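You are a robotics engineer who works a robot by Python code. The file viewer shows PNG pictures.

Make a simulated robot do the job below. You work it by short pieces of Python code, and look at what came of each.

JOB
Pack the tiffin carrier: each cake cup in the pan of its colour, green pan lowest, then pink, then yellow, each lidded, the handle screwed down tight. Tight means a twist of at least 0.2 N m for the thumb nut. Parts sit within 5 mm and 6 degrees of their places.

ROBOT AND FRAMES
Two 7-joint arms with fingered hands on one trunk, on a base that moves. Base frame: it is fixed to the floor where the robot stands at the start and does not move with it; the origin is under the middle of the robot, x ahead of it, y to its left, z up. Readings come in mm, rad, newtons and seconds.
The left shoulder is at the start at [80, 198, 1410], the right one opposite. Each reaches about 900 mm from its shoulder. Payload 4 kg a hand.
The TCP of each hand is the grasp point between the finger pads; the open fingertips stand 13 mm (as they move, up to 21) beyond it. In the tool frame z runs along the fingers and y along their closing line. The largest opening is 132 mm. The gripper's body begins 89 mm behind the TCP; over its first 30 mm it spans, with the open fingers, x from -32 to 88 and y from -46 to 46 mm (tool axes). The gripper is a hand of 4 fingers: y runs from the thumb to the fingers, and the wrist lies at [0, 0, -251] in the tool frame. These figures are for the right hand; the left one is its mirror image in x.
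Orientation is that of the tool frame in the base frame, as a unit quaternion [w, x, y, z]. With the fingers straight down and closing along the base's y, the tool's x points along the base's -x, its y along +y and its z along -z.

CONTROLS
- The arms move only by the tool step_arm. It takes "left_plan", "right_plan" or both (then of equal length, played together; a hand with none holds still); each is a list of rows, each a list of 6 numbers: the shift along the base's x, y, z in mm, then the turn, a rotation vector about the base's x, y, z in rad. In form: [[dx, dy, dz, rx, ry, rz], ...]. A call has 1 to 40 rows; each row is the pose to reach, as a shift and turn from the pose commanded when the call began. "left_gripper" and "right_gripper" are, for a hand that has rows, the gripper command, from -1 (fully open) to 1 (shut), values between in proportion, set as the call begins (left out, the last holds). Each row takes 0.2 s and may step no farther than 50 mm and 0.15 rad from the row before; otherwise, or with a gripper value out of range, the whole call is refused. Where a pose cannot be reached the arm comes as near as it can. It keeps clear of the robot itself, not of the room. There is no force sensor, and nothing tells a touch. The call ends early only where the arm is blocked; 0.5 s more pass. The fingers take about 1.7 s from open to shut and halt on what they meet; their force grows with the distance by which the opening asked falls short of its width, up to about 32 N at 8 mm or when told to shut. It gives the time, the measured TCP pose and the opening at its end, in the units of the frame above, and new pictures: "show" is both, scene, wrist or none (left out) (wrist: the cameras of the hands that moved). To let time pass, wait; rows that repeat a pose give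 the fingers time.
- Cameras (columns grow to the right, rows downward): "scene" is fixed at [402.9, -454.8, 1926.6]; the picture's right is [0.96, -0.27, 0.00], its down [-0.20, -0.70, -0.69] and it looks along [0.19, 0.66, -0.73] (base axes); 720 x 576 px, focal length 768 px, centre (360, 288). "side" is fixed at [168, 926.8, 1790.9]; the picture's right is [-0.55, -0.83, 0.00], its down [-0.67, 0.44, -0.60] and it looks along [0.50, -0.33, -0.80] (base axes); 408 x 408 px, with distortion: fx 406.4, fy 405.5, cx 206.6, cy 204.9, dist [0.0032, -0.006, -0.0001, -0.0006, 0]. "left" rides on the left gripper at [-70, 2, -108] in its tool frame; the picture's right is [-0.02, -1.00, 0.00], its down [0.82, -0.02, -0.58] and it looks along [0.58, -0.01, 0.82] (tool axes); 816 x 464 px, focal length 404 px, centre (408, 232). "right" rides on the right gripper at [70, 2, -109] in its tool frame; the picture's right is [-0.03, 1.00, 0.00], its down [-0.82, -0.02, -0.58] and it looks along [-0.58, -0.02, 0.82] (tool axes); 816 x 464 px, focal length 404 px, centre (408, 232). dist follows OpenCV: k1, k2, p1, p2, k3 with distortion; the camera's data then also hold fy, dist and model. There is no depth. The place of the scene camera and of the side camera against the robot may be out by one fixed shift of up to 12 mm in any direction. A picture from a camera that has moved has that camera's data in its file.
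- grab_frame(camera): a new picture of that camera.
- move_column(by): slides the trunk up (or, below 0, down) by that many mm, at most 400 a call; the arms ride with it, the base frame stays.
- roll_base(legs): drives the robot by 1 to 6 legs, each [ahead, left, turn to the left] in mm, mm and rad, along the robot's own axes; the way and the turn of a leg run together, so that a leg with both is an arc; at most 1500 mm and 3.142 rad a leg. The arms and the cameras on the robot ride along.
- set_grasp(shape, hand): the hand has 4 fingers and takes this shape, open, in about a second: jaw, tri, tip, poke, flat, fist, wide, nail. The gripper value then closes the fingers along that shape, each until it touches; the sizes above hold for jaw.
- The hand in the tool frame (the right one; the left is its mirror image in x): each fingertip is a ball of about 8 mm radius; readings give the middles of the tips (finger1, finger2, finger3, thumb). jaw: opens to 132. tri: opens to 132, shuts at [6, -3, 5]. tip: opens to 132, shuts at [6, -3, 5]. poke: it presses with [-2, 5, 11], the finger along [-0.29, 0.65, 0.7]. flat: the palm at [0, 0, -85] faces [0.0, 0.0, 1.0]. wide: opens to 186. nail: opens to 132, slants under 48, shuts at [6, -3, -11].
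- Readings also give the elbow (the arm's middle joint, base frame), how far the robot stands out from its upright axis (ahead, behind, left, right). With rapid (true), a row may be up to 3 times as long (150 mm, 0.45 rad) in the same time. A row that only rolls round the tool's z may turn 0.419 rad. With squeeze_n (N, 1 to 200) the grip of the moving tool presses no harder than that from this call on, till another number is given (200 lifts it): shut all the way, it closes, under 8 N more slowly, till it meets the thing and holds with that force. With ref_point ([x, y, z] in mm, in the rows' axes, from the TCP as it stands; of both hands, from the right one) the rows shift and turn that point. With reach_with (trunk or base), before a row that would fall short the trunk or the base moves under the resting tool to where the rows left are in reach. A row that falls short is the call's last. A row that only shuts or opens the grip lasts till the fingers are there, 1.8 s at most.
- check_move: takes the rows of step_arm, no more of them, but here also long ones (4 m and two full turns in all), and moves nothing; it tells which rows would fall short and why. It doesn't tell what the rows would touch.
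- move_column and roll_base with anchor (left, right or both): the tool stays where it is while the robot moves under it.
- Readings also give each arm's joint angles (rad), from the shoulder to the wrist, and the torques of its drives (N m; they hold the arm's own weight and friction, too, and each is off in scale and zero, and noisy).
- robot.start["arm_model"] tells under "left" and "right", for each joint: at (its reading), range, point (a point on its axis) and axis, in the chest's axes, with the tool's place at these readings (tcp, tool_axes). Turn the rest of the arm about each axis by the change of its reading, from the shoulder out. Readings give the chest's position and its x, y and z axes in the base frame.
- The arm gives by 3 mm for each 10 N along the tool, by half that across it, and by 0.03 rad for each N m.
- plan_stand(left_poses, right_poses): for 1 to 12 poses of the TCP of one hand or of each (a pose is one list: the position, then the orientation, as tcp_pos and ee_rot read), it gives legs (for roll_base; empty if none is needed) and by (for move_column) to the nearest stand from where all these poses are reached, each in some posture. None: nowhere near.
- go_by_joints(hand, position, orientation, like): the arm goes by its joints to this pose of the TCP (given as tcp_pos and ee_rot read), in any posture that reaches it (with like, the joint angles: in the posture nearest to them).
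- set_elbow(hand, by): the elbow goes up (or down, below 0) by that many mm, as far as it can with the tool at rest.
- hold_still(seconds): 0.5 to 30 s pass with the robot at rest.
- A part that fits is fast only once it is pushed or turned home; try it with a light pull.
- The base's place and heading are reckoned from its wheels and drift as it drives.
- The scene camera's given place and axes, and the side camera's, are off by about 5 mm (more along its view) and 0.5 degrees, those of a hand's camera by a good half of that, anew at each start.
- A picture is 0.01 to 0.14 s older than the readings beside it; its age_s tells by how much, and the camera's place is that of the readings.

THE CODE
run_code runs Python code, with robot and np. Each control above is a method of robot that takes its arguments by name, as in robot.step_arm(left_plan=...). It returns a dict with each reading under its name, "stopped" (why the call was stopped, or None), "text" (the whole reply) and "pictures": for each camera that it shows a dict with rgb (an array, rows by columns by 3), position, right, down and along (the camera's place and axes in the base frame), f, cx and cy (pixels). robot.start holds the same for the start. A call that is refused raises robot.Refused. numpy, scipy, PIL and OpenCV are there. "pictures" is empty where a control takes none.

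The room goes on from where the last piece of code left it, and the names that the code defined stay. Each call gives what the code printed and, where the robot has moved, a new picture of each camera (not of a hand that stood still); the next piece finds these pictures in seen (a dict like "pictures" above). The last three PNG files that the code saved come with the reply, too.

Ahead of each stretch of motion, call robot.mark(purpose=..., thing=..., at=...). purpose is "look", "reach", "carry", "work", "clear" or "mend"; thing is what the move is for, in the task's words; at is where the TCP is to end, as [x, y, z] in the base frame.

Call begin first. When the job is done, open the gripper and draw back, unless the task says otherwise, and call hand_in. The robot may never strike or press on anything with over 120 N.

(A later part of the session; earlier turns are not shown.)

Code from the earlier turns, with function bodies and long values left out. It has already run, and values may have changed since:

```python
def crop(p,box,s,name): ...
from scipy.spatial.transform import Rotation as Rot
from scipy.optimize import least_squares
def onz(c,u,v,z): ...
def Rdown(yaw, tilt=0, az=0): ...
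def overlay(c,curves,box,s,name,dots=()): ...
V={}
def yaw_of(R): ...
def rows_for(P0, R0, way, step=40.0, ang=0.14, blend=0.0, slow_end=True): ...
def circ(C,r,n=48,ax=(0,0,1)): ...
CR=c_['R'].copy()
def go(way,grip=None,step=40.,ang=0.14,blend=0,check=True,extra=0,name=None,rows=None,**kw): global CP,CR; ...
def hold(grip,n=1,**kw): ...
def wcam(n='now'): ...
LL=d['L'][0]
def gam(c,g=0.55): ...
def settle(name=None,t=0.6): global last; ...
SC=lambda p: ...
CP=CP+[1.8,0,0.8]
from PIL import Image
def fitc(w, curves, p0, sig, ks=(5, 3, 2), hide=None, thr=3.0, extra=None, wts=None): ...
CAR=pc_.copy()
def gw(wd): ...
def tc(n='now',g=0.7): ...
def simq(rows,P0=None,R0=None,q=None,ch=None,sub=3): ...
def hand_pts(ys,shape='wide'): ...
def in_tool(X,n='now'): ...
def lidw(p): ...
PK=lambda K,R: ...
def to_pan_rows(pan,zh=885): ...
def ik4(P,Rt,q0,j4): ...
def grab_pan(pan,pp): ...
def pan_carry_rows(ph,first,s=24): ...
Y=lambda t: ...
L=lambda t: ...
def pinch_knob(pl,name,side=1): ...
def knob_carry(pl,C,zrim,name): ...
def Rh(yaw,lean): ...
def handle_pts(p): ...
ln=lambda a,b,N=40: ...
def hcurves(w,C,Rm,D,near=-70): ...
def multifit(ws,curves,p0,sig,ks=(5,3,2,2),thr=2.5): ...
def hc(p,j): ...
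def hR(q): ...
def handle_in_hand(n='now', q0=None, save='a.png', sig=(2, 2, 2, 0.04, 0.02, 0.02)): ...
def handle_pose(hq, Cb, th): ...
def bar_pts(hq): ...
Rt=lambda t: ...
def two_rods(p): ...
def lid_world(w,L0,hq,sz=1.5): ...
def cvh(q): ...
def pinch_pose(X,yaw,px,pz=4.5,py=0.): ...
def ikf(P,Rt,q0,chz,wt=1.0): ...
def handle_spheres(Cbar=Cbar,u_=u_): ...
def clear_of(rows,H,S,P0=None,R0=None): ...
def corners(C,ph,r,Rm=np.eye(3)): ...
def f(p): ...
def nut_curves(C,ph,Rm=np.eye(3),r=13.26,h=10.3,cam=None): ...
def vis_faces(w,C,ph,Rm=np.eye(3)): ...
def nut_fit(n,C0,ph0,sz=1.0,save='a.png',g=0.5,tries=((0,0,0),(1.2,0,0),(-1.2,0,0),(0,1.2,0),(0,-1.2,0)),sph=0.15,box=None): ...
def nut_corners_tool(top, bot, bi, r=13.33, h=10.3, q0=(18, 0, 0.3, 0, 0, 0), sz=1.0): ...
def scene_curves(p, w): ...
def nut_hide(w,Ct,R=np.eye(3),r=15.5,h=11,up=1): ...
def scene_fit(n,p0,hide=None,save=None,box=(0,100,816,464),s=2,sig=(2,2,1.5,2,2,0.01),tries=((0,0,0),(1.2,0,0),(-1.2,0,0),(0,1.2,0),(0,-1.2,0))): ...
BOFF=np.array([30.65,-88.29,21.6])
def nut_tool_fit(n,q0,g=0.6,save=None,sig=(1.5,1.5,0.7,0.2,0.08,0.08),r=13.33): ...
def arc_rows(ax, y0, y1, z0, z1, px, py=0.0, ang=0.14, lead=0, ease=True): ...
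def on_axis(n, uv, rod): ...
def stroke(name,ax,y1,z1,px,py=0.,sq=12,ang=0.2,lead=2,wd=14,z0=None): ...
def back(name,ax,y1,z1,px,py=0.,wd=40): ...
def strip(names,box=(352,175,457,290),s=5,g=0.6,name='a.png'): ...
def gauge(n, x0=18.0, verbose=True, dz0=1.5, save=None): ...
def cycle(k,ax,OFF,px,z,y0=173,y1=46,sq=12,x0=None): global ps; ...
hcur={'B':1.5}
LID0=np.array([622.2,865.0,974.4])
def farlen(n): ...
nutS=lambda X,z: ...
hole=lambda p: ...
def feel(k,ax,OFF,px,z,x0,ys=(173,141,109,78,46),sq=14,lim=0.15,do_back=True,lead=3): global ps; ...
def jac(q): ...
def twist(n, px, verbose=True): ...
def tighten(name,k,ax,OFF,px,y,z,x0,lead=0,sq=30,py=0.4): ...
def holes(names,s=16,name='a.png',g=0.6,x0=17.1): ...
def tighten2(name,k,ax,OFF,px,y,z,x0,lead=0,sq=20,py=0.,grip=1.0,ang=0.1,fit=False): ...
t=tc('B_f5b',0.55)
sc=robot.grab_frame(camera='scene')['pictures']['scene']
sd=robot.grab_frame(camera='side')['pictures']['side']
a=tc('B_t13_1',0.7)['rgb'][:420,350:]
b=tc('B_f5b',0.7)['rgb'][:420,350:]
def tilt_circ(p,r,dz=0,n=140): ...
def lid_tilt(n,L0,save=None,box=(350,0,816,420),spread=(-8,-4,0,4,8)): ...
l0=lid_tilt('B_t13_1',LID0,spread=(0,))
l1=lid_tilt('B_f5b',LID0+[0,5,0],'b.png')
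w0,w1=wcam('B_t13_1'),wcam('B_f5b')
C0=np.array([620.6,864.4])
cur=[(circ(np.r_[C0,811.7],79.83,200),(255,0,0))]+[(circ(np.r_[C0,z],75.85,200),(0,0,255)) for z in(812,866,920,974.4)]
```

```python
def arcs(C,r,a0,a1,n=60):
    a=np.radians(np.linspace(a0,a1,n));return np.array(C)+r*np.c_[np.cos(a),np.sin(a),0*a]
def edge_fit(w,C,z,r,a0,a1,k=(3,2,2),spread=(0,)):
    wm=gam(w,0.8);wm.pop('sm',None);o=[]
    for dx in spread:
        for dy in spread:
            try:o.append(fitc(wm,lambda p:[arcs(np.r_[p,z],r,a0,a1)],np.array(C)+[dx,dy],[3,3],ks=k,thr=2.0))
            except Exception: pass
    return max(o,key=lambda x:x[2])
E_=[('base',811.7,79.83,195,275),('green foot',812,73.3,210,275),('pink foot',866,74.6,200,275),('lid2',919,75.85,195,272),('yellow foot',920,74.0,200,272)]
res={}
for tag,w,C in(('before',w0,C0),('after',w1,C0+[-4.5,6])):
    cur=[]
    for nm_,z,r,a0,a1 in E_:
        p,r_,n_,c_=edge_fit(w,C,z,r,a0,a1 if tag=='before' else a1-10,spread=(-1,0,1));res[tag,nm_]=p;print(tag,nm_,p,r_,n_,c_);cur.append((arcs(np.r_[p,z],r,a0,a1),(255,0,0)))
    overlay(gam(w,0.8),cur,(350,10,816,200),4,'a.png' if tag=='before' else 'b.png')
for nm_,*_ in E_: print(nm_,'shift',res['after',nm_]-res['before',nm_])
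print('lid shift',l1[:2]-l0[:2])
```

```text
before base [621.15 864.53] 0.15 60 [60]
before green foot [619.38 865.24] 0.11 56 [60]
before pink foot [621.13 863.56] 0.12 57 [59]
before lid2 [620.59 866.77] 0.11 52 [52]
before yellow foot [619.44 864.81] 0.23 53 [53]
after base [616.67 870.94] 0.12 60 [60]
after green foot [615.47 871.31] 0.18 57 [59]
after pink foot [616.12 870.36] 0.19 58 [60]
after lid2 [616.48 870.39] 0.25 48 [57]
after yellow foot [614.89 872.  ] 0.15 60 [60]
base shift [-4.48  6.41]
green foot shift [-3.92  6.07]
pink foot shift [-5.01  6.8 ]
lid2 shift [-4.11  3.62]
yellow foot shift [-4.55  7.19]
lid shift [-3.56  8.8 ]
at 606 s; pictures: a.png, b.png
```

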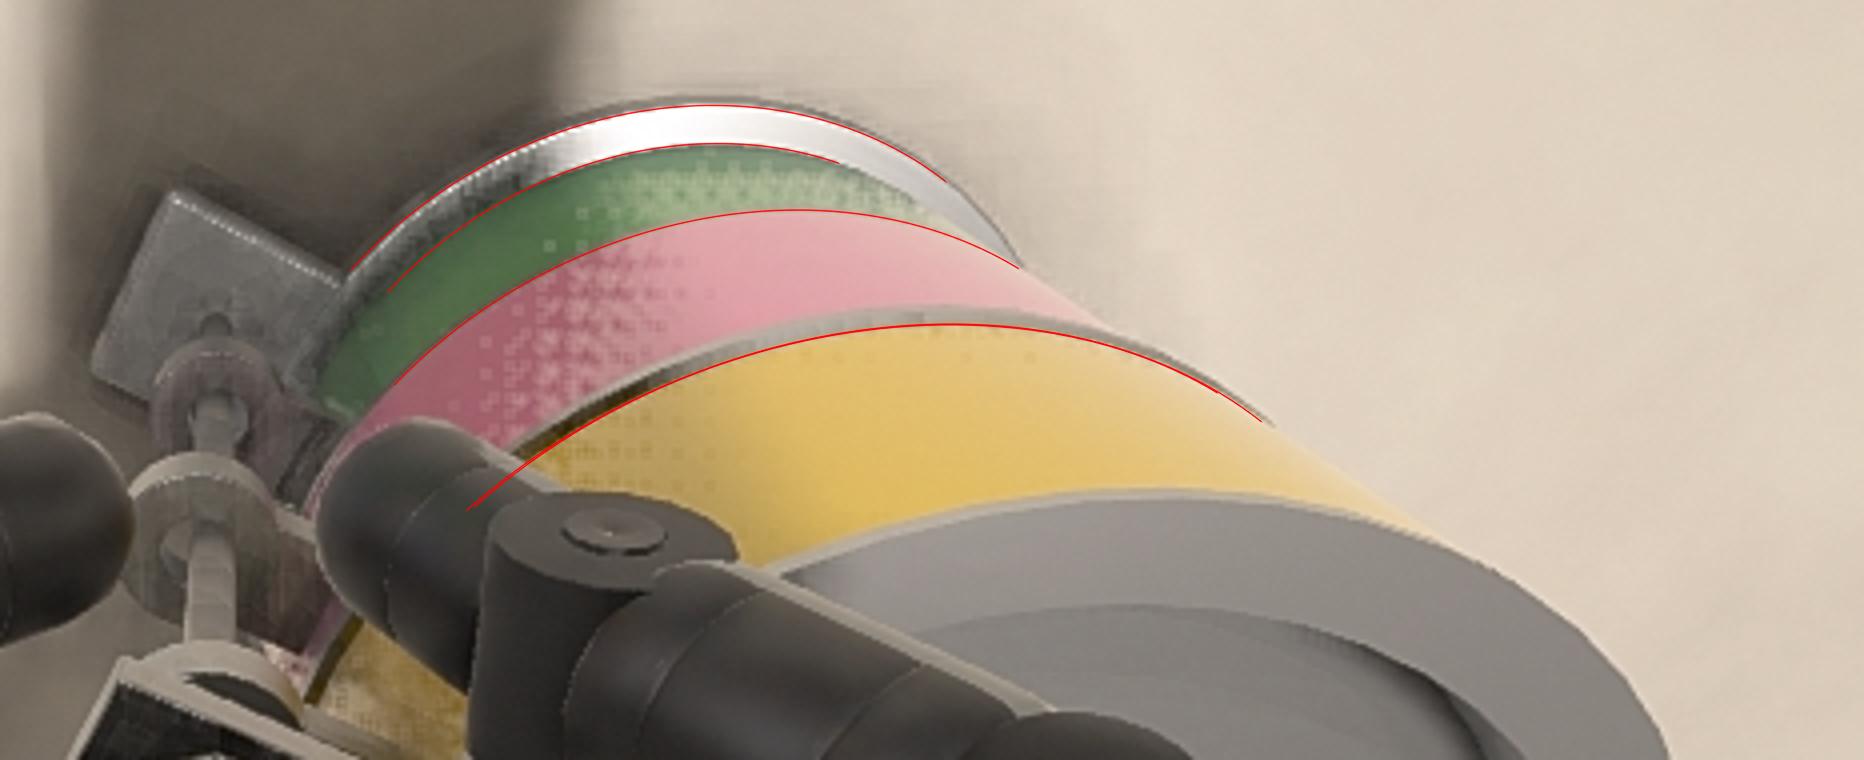

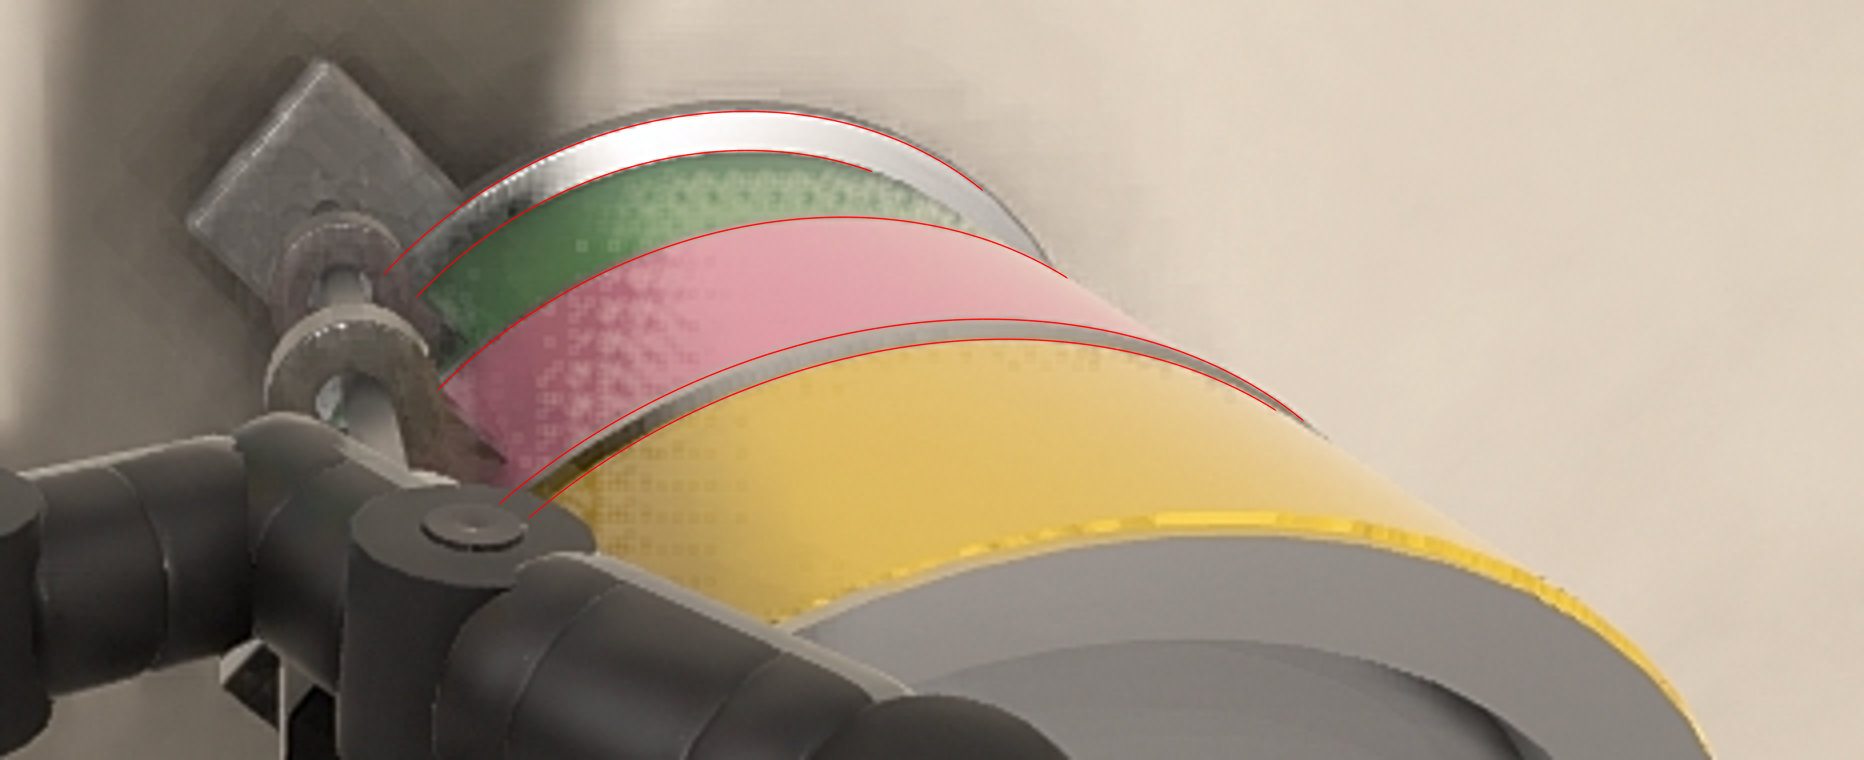

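```python
w=wcam('B_f5b')
pts=np.array([(366,577),(364,633),(398,675),(478,703),(556,677)])/3+[300,0]
for z in(994.5,):
    X=np.array([onz(w,a,b,z) for a,b in pts]);print(np.round(X,1))
s=least_squares(lambda c:np.linalg.norm(X[[1,3,4],:2]-c,axis=1)-13.33,[625,780]);print('nut',s.x,s.fun,in_tool(np.r_[s.x,994.5],'B_f5b'))
tab=np.array([(392,76),(291,195)])/3+[300,0];Tb=np.array([onz(w,a,b,811.7) for a,b in tab]);print(Tb,np.linalg.norm(Tb[0]-Tb[1]))
tab0=np.array([(175,195),(92,360)])/4+[350,10];Tb0=np.array([onz(w0,a,b,811.7) for a,b in tab0]);print(Tb0)
an=lambda v:np.degrees(np.arctan2(v[1],v[0]))
print('tab dir',an(res['before','base']-Tb0.mean(0)[:2]),an(res['after','base']-Tb.mean(0)[:2]),'nut dir',an(res['after','base']-s.x),np.linalg.norm(res['after','base']-s.x))
NB=s.x.copy();th=np.radians(an(res['after','base']-s.x));u2=np.array([np.cos(th),np.sin(th),0]);Cbar2=np.r_[NB+LL*u2[:2],979.8]
HS2=handle_spheres(Cbar2,u2);print(Cbar2)
Hc=hand_pts([3,3,5,5],'jaw')
for dv in([0,0,0],[0,0,10],[2,-6,4],[4,-12,10],[6,-18,22]):
    print(dv,clear_of([dv+[0,0,0]],Hc,HS2,w['P'],w['R']),clear_of([dv+[0,0,0]],Hc,nutS(NB,994.5),w['P'],w['R']))
```

```text
[[632.1 766.8 994.5]
 [636.9 771.9 994.5]
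 [637.8 778.7 994.5]
 [633.6 787.7 994.5]
 [625.  790.9 994.5]]
nut [624.84 777.6 ] [-0.05  0.06 -0.07] [ -1.28 -18.07  -0.25]
[[609.59 758.6  811.7 ]
 [642.82 761.48 811.7 ]] 33.35297216879888
[[641.96 754.74 811.7 ]
 [672.77 764.59 811.7 ]]
tab dir 109.0525623430451 94.91520137456634 nut dir 95.00328987318085 93.69672203159091
[616.65 871.16 979.8 ]
[0, 0, 0] [4.] [-1.]
[0, 0, 10] [7.] [3.]
[2, -6, 4] [11.] [1.]
[4, -12, 10] [19.] [6.]
[6, -18, 22] [29.] [18.]
at 606 s; pictures: none, as the robot has not moved
```

```python
robot.mark(purpose='mend',thing='thumb nut',at=[float(x) for x in pinch_pose(np.r_[NB,991.5],100,18.1)[0]])
way=[(CP+[2,-6,6],CR),(CP+[3,-14,22],Rdown(54))]
rows=rows_for(CP,CR,way,step=8,blend=3);print(clear_of(rows,Hc,np.r_[HS2,nutS(NB,994.5)]))
go(None,rows=rows,name='B_out');print(last['left_fingertips'])
Ph,Rh_=pinch_pose(np.r_[NB,991.5+20],100,18.1)
rows=rows_for(CP,CR,[(Ph,Rh_)],step=12,ang=0.145);print(clear_of(rows,hand_pts([30]*4,'jaw'),np.r_[HS2,nutS(NB,994.5)]))
go(None,rows=rows,grip=gw(42),name='B_hov2');settle()
w=wcam('B_hov2');ps=scene_fit('B_hov2',np.r_[617.6,873.1,974,Cbar2[:2],th],nut_hide(w,np.r_[NB,994.5]),'b.png',(200,150,620,464),3)
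pn=nut_fit('B_hov2',np.r_[NB,994.5],np.radians(13.7),sz=0.3,g=0.6)
```

```text
[ 2.  5.  9. 14. 16.]
B_out t 608.3 n 5 cmd [ 643.1  749.5 1017.9] err [-0.9  1.9 -1.1] [-6.  2. -2.] w 0.1 q [1.33, 0.13, 0.98, 0.87, 1.1, -2.64, -0.16] chest z 1387.6
[[-17.8, 1.1, 1.6], [17.6, 2.1, -0.4], [18.2, -5.0, 2.2], [-18.7, -5.1, 5.0]]
[11. 10. 10. 11. 13. 16. 17.]
B_hov2 t 610.2 n 7 cmd [ 628.   759.8 1016. ] err [-1.4  1.6 -0.4] [-4. -3. -3.] w 41.4 q [1.36, 0.04, 1.17, 0.72, 0.99, -2.51, 0.5] chest z 1387.6
  settled t 610.2 moved [0. 0. 0.] err [-1.4  1.6 -0.4] [-4. -3. -3.] w 41.4
  lid [616.67 873.13 974.52] bar [615.45 869.92] 96.18 0.22 303 [79, 91, 0, 1, 52, 0, 23, 15, 70, 12]
  nut top [624.14 777.26 995.88] ph 11.3 0.62 70 in tool [16.18  0.24 19.67]
at 610 s; pictures: scene, left, side, b.png, a.png
```

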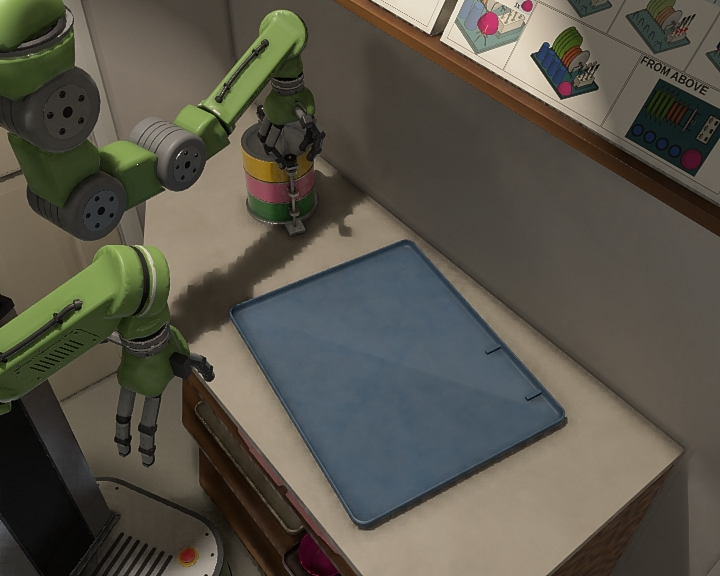

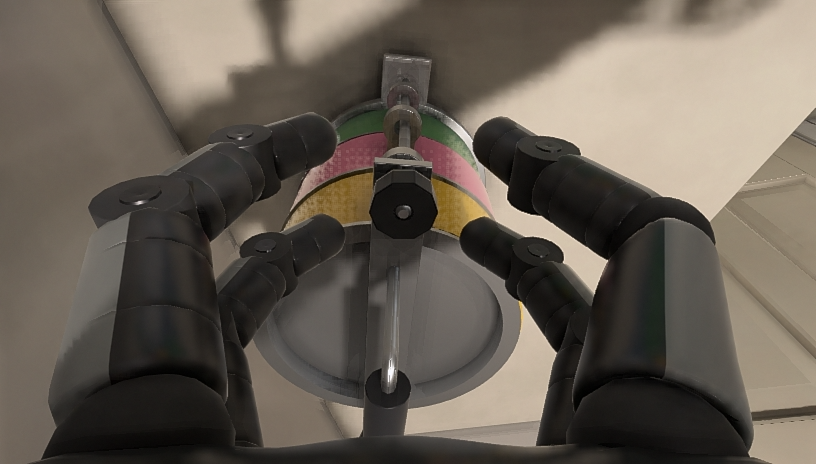

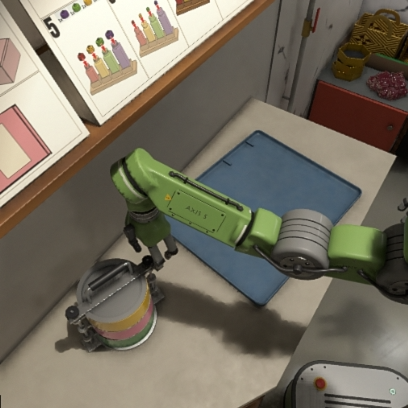

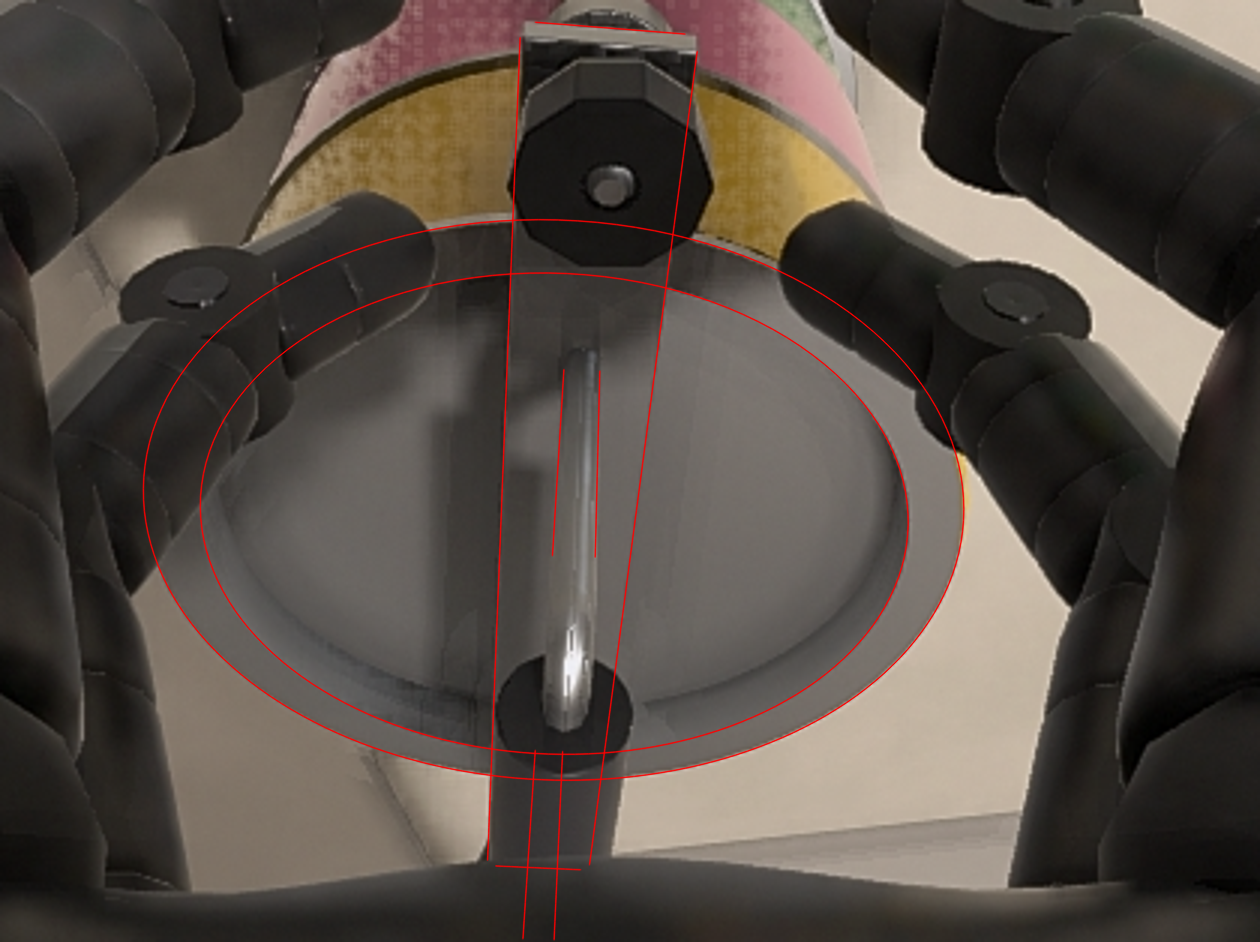

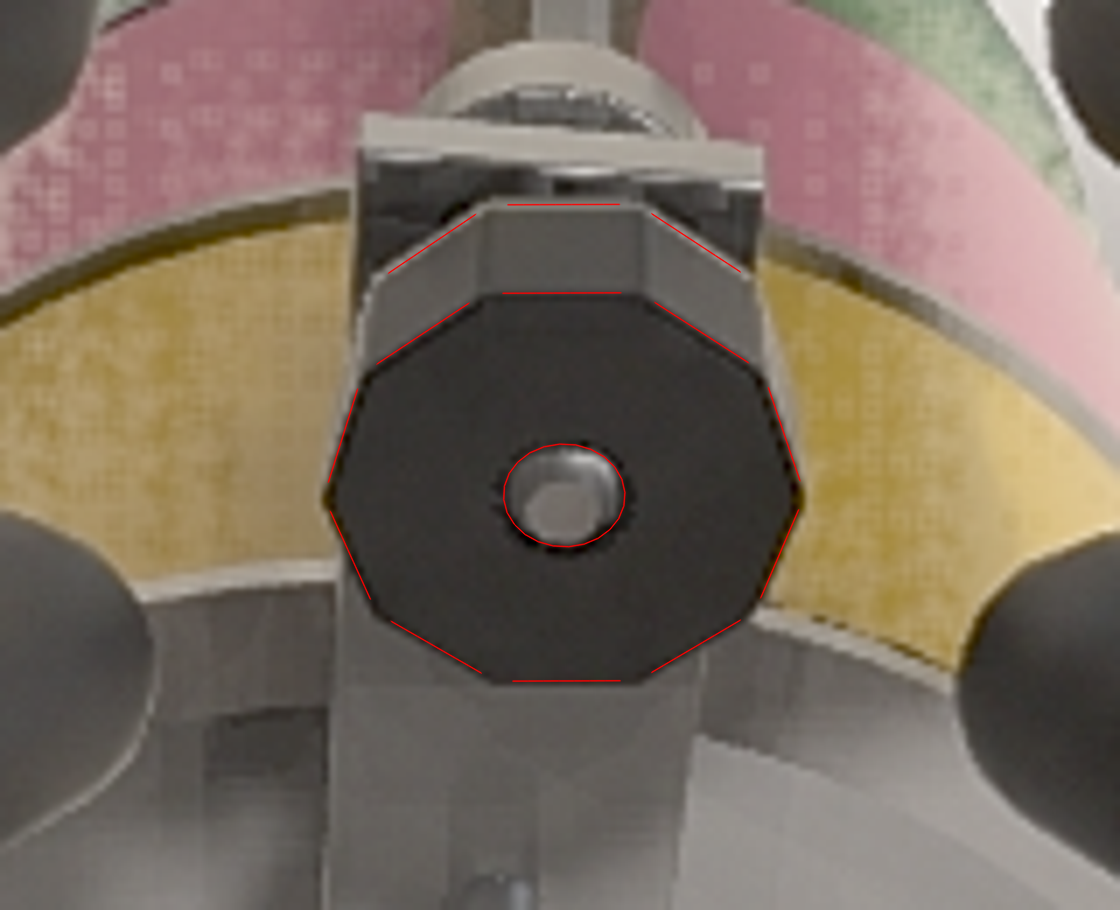

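```python
AXB=np.array([625.1,777.0])
P,R=pinch_pose(np.r_[AXB,996.2-4.5],108,18.1)
go([(P,R)],step=8,name='B_r20');settle()
qb,hb=gauge('B_r20',17.1,dz0=-1.6,save='a.png');hcur['B']=hb
w=wcam('B_r20');ps=scene_fit('B_r20',ps,nut_hide(w,np.r_[NB,994.5]))
ztool=w['P'][2]-(ps[2]+21.6+hb);print('nut top z in tool',ztool,'x',qb[0]+(ztool-qb[2])*0.81,'angle',(yaw_of(w['R'])-np.degrees(qb[3]))%36,last['left_fingertips'])
```

```text
B_r20 t 611.5 n 4 cmd [630.7 759.8 996.2] err [-1.  -0.3 -0.7] [-1. -4. -1.] w 41.4 q [1.36, 0.04, 1.13, 0.73, 0.93, -2.42, 0.58] chest z 1387.6
  settled t 611.5 moved [0. 0. 0.] err [-1.  -0.3 -0.7] [-1. -4. -1.] w 41.4
  B_r20 nut [17.43  0.47 -0.48] ph -11.2 90 | over tip -1.53 [0.01 2.01] 27 28
  lid [617.1  872.59 973.9 ] bar [616.24 868.97] 96.01 0.16 259 [67, 77, 0, 0, 46, 0, 24, 14, 61, 12]
nut top z in tool 1.5066037456382446 x 19.03452068840219 angle 11.116778679251723 [[-18.0, 29.1, 5.4], [17.1, 29.4, 5.8], [18.1, -28.0, 5.1], [-18.8, -28.5, 4.6]]
at 611 s; pictures: scene, left, side, a.png
```

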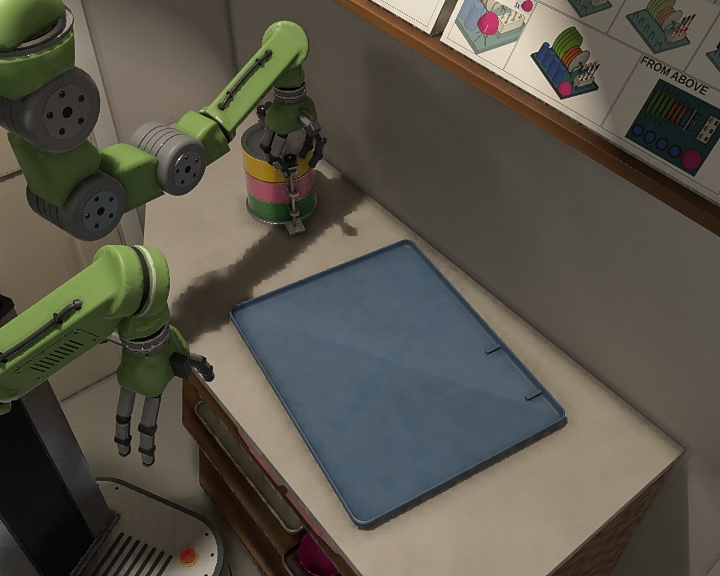

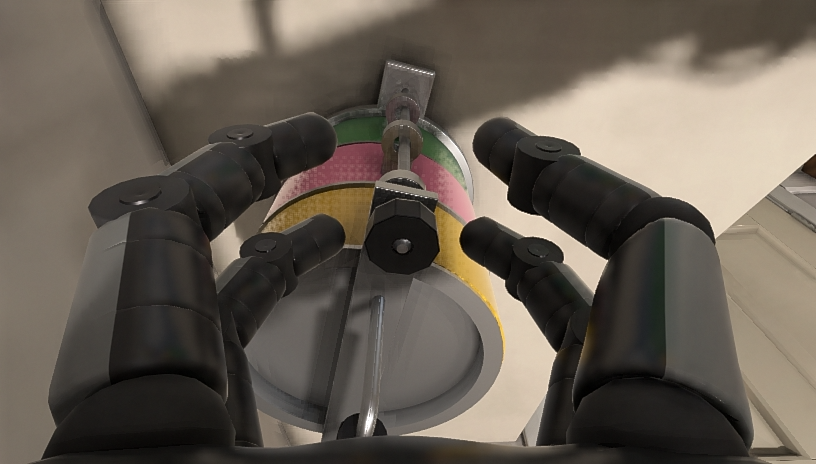

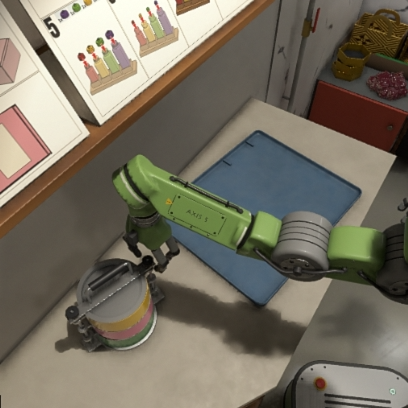

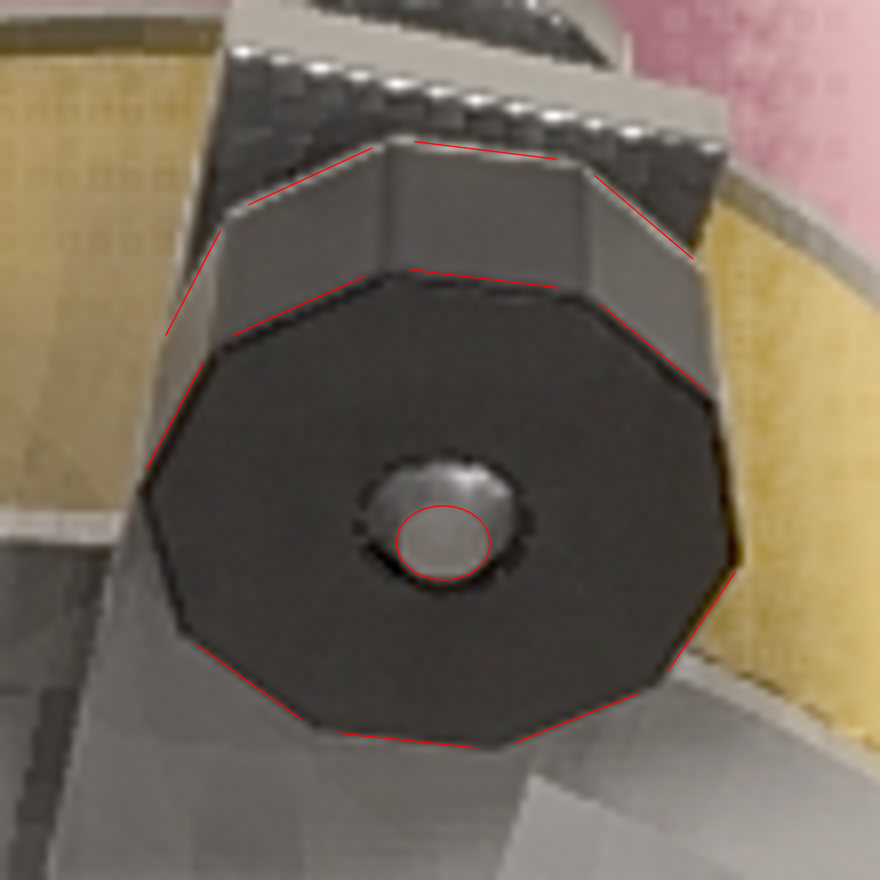

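```python
AXB=AXB+0.3*np.array([np.cos(1.88),np.sin(1.88)])
robot.mark(purpose='work',thing='thumb nut',at=[float(x) for x in pinch_pose(np.r_[AXB,991.5],85,18.1)[0]])
tighten2('B_g1','B',AXB,BOFF,18.1,102,996.0,17.1,lead=4,sq=30,grip=gw(8),ang=0.05,fit=True)
strip(['B_r20','B_g1'],box=(330,170,480,300),s=5)
```

```text
B_g1 t 618.0 n 7 cmd [628.8 759.6 996. ] err [-0.5  1.  -1.2] [-5. -1.  7.] w 19.6 q [1.36, 0.04, 1.11, 0.74, 0.94, -2.43, 0.49] chest z 1387.6
   tq [-0.71 11.3  15.47  9.22 -0.03 -0.04 -0.32] [[-17.7, 1.8, -2.5], [18.5, 16.7, 3.4], [18.3, -18.3, 3.8], [-18.8, -7.2, 0.2]]
  B_g1 nut [17.37 -0.15 -1.16] ph -16.9 71 | over tip -1.67 [0.07 2.03] 30 30
  B_g1 j7 -0.32 force (tool) [0.8 1. ] twist 0.303
  lid [617.1  873.47 974.47] bar [615.99 869.85] 96.01 0.18 248 [46, 75, 0, 0, 49, 0, 24, 17, 54, 11]
  => nut angle 11.3
at 618 s; pictures: scene, left, side, a.png
```

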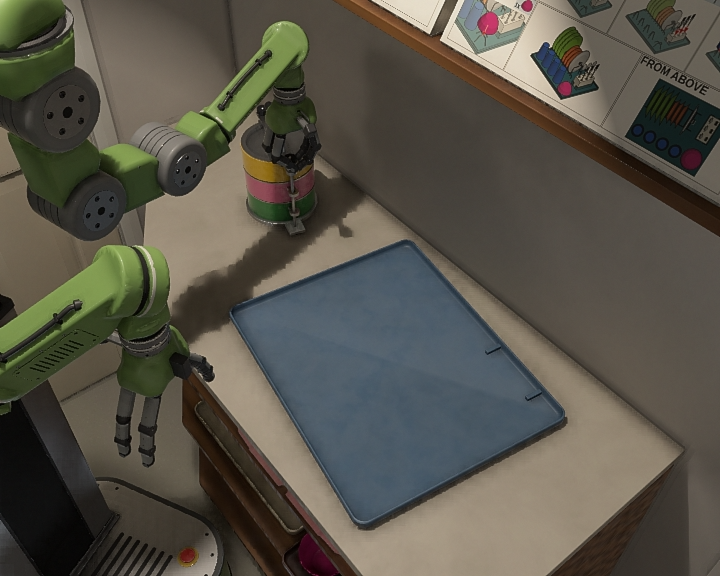

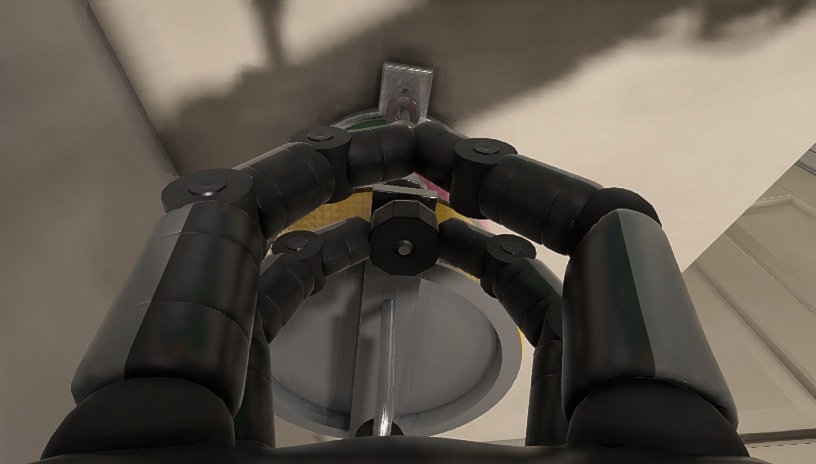

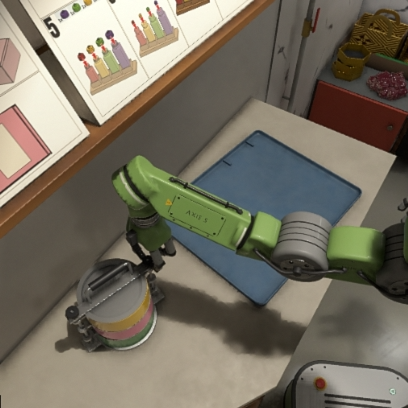

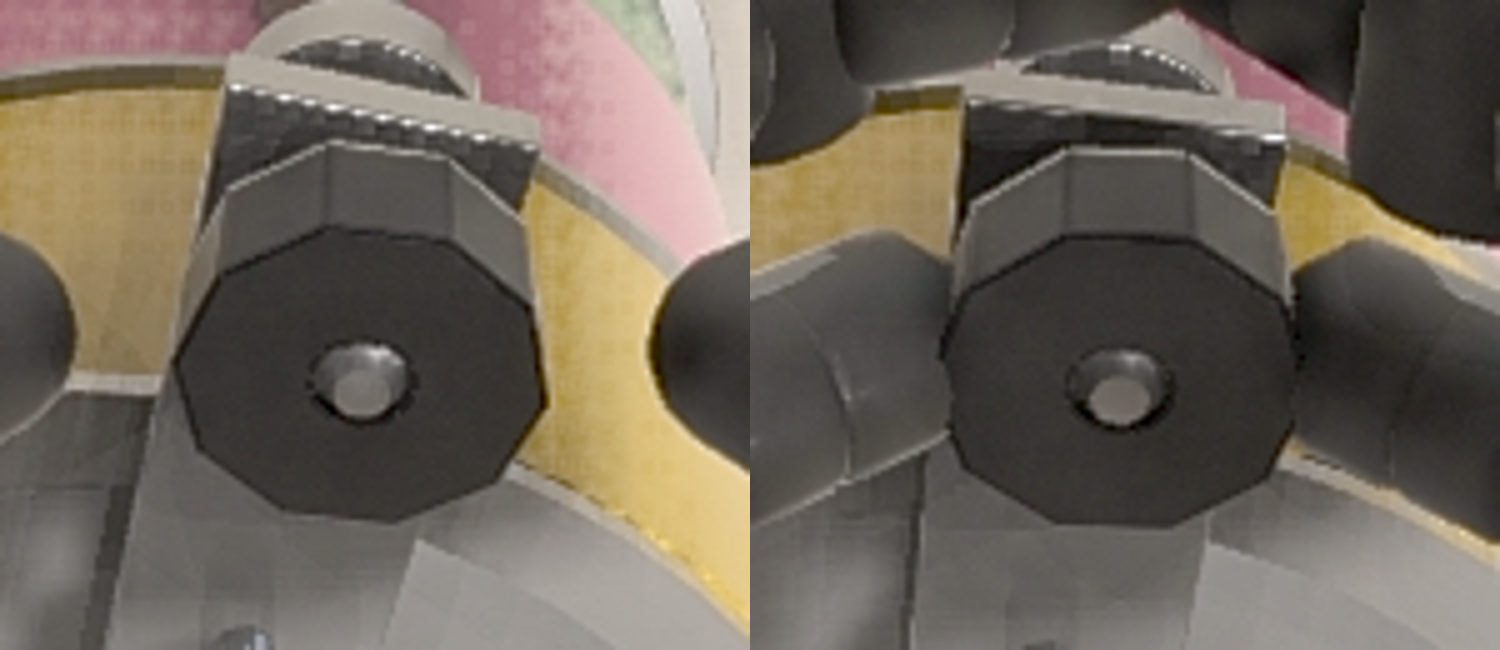

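```python
NB=np.array([624.2,778.0]);NA=np.array([608.3,964.8]);uu=(NA-NB)/np.linalg.norm(NA-NB);HS2=handle_spheres(np.r_[0.5*(NA+NB),979.8],np.r_[uu,0])
PA,RA=pinch_pose(np.r_[NA+[1,-0.8],994.6-4.5+20],152,-18.2)
way=[(CP+[0,-1,21],CR),(np.array([590,745,1019.]),Rdown(112)),(np.array([520,815,1019.]),Rdown(130)),(np.array([512,915,1019.]),Rdown(143)),(np.array([555,985,1017.]),Rdown(150)),(PA,RA)]
rows=[[0.]*6]*2+rows_for(CP,CR,way,step=34,blend=10)
dense=[list(np.array(a)*(1-t)+np.array(b)*t) for a,b in zip([[0]*6]+rows[:-1],rows) for t in(0.33,0.67,1)]
cl=clear_of(dense,hand_pts([29]*4,'jaw'),np.r_[HS2,nutS(NB,994.5),nutS(NA,994)]);print(len(rows),cl)
print(robot.check_move(left_plan=rows)['text']);Q=simq(rows);print(np.round(Q[::2],2),np.round(Q[-1],2),PA)
for yw in(152,140):
    P,R=pinch_pose(np.r_[NA+[1,-0.8],990],yw,-18.2);q,e,_=ikf(P,R,Q[-1],1387);print(yw,P,np.round(q,2),round(e,1))
```

```text
15 [ 7.  7.  7.  7.  7.  7.  8. 10. 14. 10.  9. 11. 11. 15. 17. 17. 19. 23. 25. 27. 29. 30. 34. 37. 37. 37. 38. 38. 39. 41. 43. 45. 46. 39. 33. 28. 25. 24. 25. 20. 17. 16.
 15. 15. 10.]
every row is in reach
left fingertips at the last pose, as now bent (base frame): [[609.0, 967.0, 1017.0], [584.0, 997.0, 1010.0], [568.0, 966.0, 1010.0], [606.0, 958.0, 1014.0]]
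[[ 1.36  0.05  1.11  0.73  0.93 -2.43  0.49]
 [ 1.36  0.03  1.18  0.71  0.98 -2.49  0.54]
 [ 1.43 -0.18  1.37  0.76  1.01 -2.54  0.74]
 [ 1.58 -0.18  1.38  0.74  1.   -2.53  0.79]
 [ 1.68  0.03  1.24  0.64  0.96 -2.46  0.79]
 [ 1.74  0.33  1.    0.52  0.87 -2.35  0.78]
 [ 1.74  0.74  0.6   0.38  0.74 -2.13  0.74]
 [ 1.68  0.88  0.45  0.33  0.68 -2.04  0.8 ]] [ 1.68  0.88  0.45  0.33  0.68 -2.04  0.8 ] [ 593.23  972.54 1014.6 ]
152 [593.23 972.54 994.5 ] [ 1.68  0.91  0.36  0.33  0.64 -1.97  0.75] 0.0
140 [595.36 975.7  994.5 ] [ 1.68  0.96  0.3   0.35  0.64 -1.95  0.54] 0.0
at 620 s; pictures: scene, side
```

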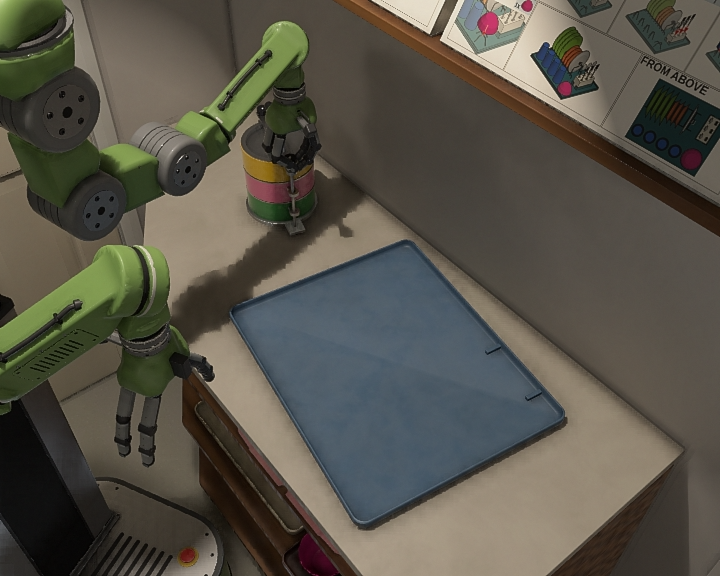

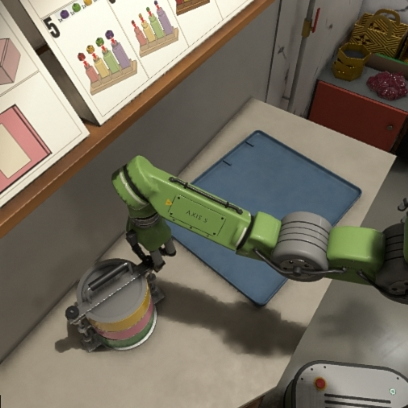

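```python
scn=SC(robot.grab_frame(camera='scene')['pictures']['scene']);Wa,Wb=onz(scn,245,100,802),onz(scn,680,452,802);tw_=(Wa-Wb)[:2]/np.linalg.norm((Wa-Wb)[:2]);nw=np.array([-tw_[1],tw_[0]])
camA=PA+RA@np.array([-95,0,-110]);print(Wa,Wb,'camera to wall',(camA[:2]-Wb[:2])@nw);assert (camA[:2]-Wb[:2])@nw>25
robot.mark(purpose='clear',thing='thumb nut',at=[float(x) for x in CP+[0,-1,21]])
r=hold(gw(42),n=1,name='B_rel');print(r['left_fingertips']);assert (abs(np.array(r['left_fingertips'])[:,1])>25).all()
qb,hb=gauge('B_rel',17.1,dz0=-1.6);print('angle',(yaw_of(wcam('B_rel')['R'])-np.degrees(qb[3]))%36)
robot.mark(purpose='reach',thing='thumb nut',at=[float(x) for x in PA-[0,0,20]])
go(None,rows=rows[2:],name='A_hov2');settle()
w=wcam('A_hov2');pA3=scene_fit('A_hov2',np.r_[617,873,974.3,616.2,870.8,np.radians(95.7)],nut_hide(w,np.r_[NA,994]),'b.png',(320,0,816,230),3)
pn=nut_fit('A_hov2',np.r_[NA,993.8],np.radians(11.4),sz=0.3,g=0.6)
```

```text
[ 610.07 1309.17  802.  ] [1120.63   56.28  802.  ] camera to wall 81.78193372128369
B_rel t 623.4 n 1 cmd [628.8 759.6 996. ] err [-0.3 -0.   0.1] [-4.  1. -1.] w 42.3 q [1.36, 0.04, 1.11, 0.74, 0.94, -2.43, 0.48] chest z 1387.6
[[-18.0, 28.8, 4.6], [17.8, 29.1, 4.8], [17.5, -30.9, 4.7], [-18.8, -28.7, 5.9]]
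  B_rel nut [16.35 -1.02 -0.79] ph -14.9 84 | over tip -1.58 [-0.02  2.02] 25 25
angle 8.85862479499913
A_hov2 t 626.5 n 13 cmd [ 593.2  972.5 1014.6] err [ 0.1 -0.7  1.8] [-2.  2. -6.] w 42.1 q [1.67, 0.87, 0.49, 0.3, 0.68, -2.04, 0.78] chest z 1387.5
  settled t 626.5 moved [0. 0. 0.] err [ 0.1 -0.7  1.8] [-2.  2. -6.] w 42.1
  lid [616.43 873.17 974.99] bar [615.05 871.69] 95.3 0.24 116 [43, 42, 18, 6, 25, 0, 0, 0, 17, 0]
  nut top [605.67 964.6  995.31] ph 11.2 0.42 92 in tool [-14.29  -0.5   21.09]
at 626 s; pictures: scene, left, side, b.png, a.png
```

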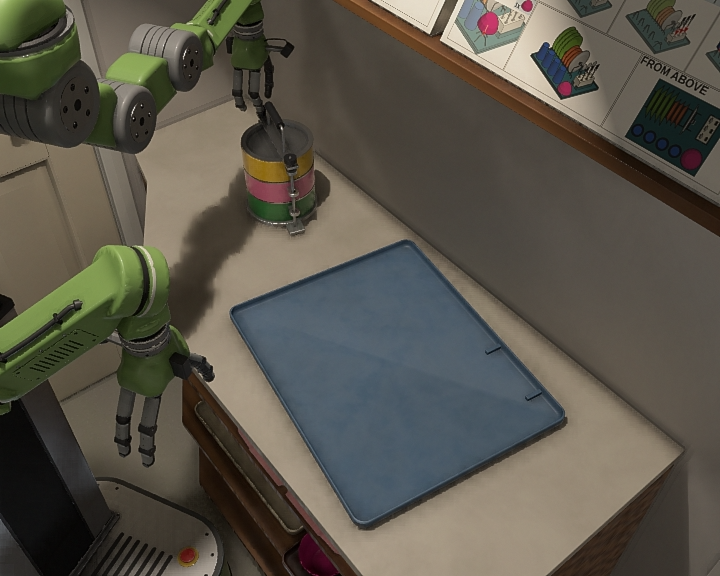

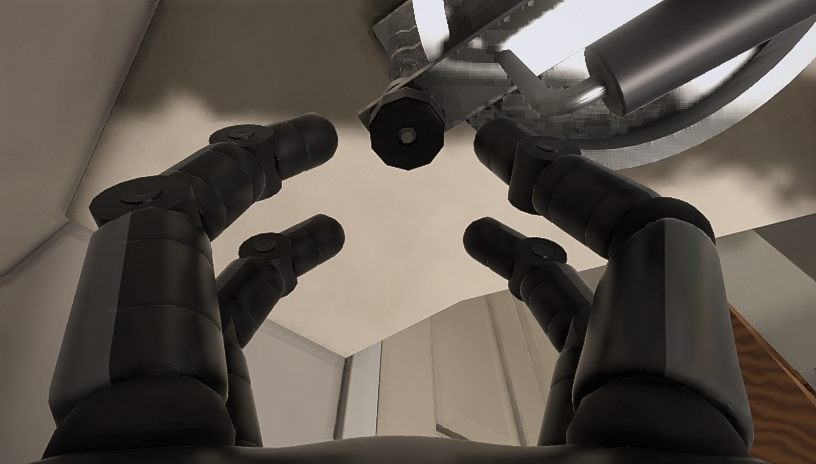

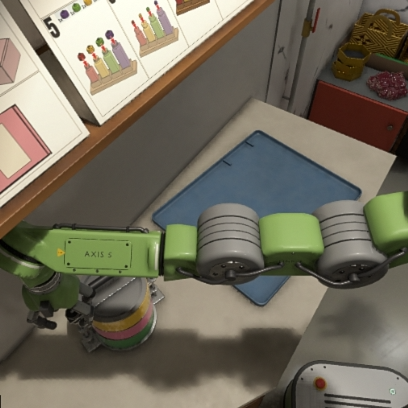

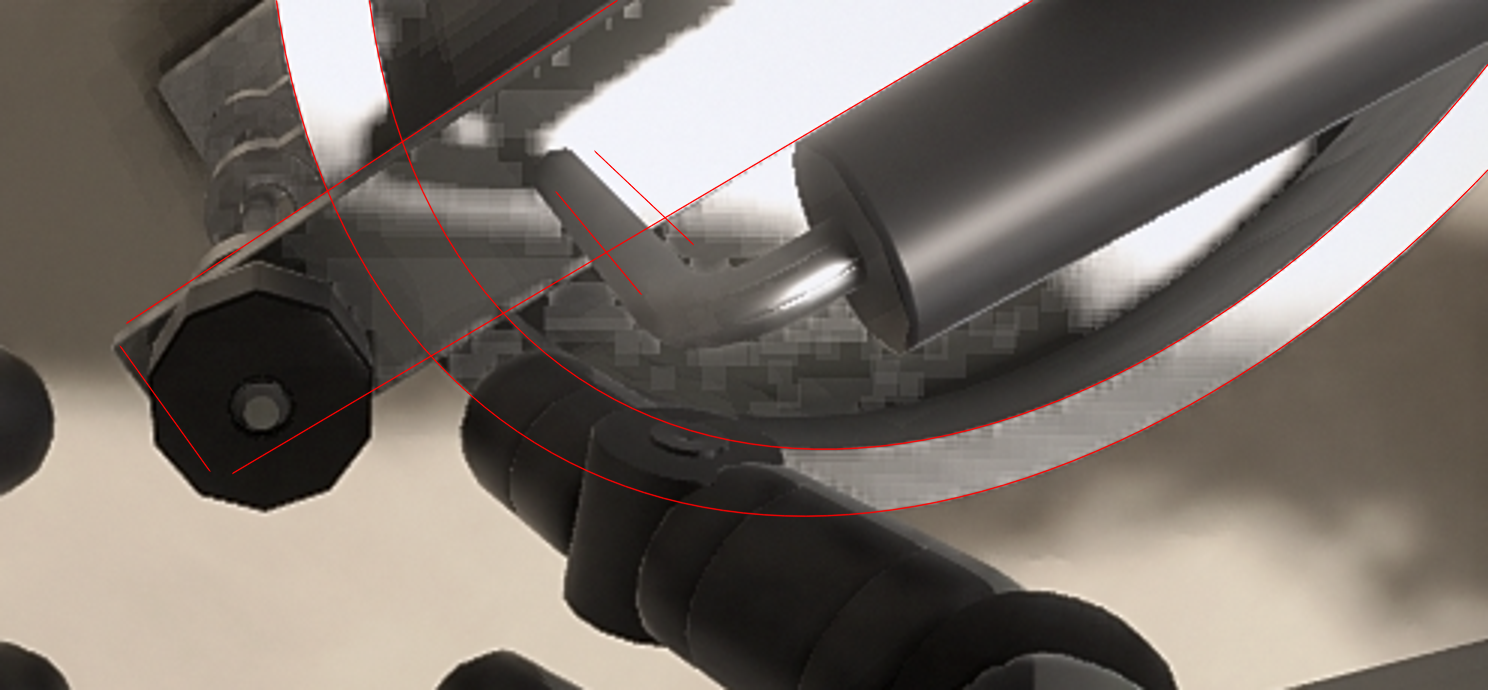

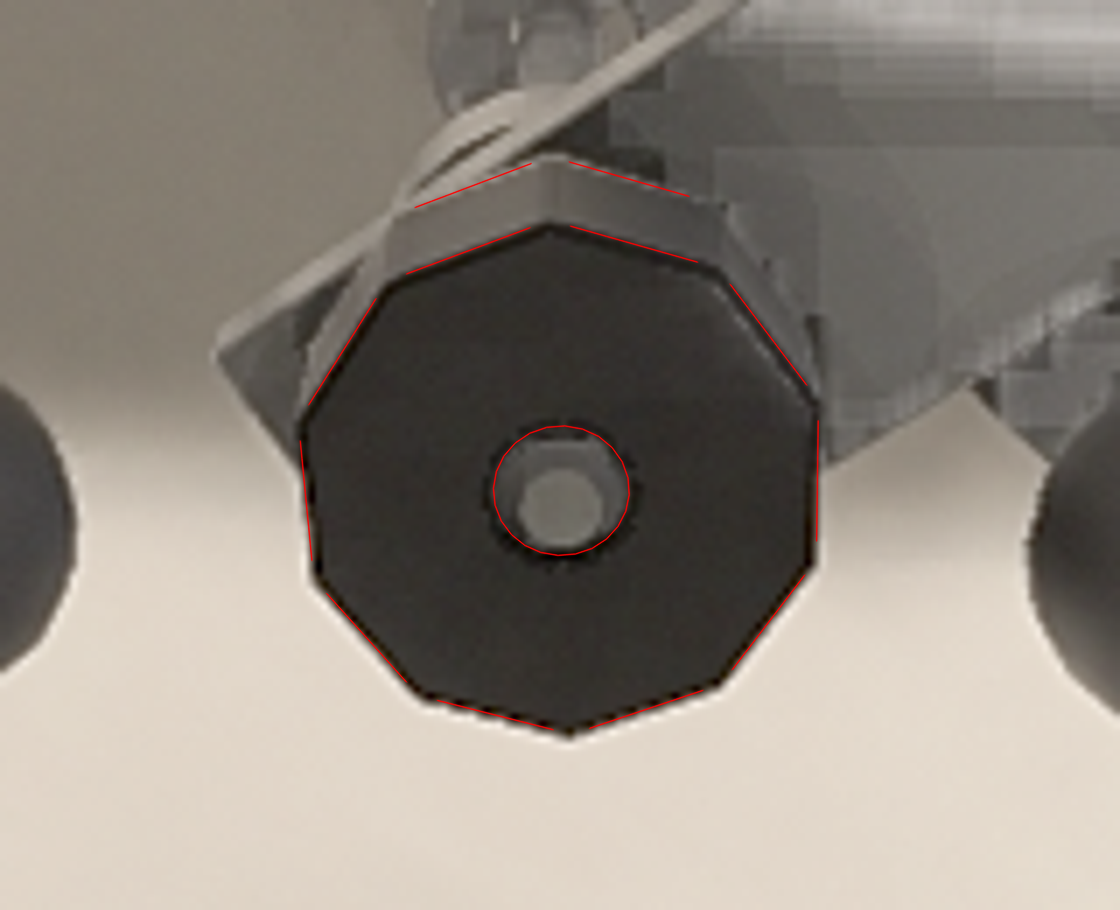

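```python
NA=np.array([605.2,964.9]);AXA=np.array([605.7,964.7]);uu=(NA-NB)/np.linalg.norm(NA-NB);HS2=handle_spheres(np.r_[0.5*(NA+NB),979.8],np.r_[uu,0])
P,R=pinch_pose(np.r_[AXA,994.6-4.5],145,-18.2)
go([(P,R)],step=8,name='A_r20');settle()
qb,hb=gauge('A_r20',-18.7,dz0=-2.1,save='a.png');hcur['A']=hb
w=wcam('A_r20');ps=scene_fit('A_r20',np.r_[616.6,873.1,974.3,614.7,871.9,np.radians(95.8)],nut_hide(w,np.r_[NA,994]),'b.png',(320,0,816,230),3)
ztool=w['P'][2]-(ps[2]+21.6+hb);print('nut top z in tool',ztool,'x',qb[0]+(ztool-qb[2])*0.47,'angle',(yaw_of(w['R'])-np.degrees(qb[3]))%36)
```

```text
A_r20 t 627.8 n 4 cmd [590.8 975.1 994.6] err [-1.2  0.6 -0.5] [-2. -5. -5.] w 42.1 q [1.68, 0.88, 0.42, 0.33, 0.65, -1.98, 0.62] chest z 1387.5
  settled t 627.8 moved [0. 0. 0.] err [-1.2  0.6 -0.5] [-2. -5. -5.] w 42.1
  A_r20 nut [-20.11   0.07  -0.99] ph -9.8 100 | over tip -2.15 [0.02 2.02] 25 29
  lid [616.59 872.96 974.14] bar [614.99 872.85] 95.8 0.19 140 [38, 47, 24, 24, 19, 1, 0, 0, 10, 0]
nut top z in tool 0.5382128438334348 x -19.38961541502091 angle 10.552798787730069
at 628 s; pictures: scene, left, side, a.png, b.png
```

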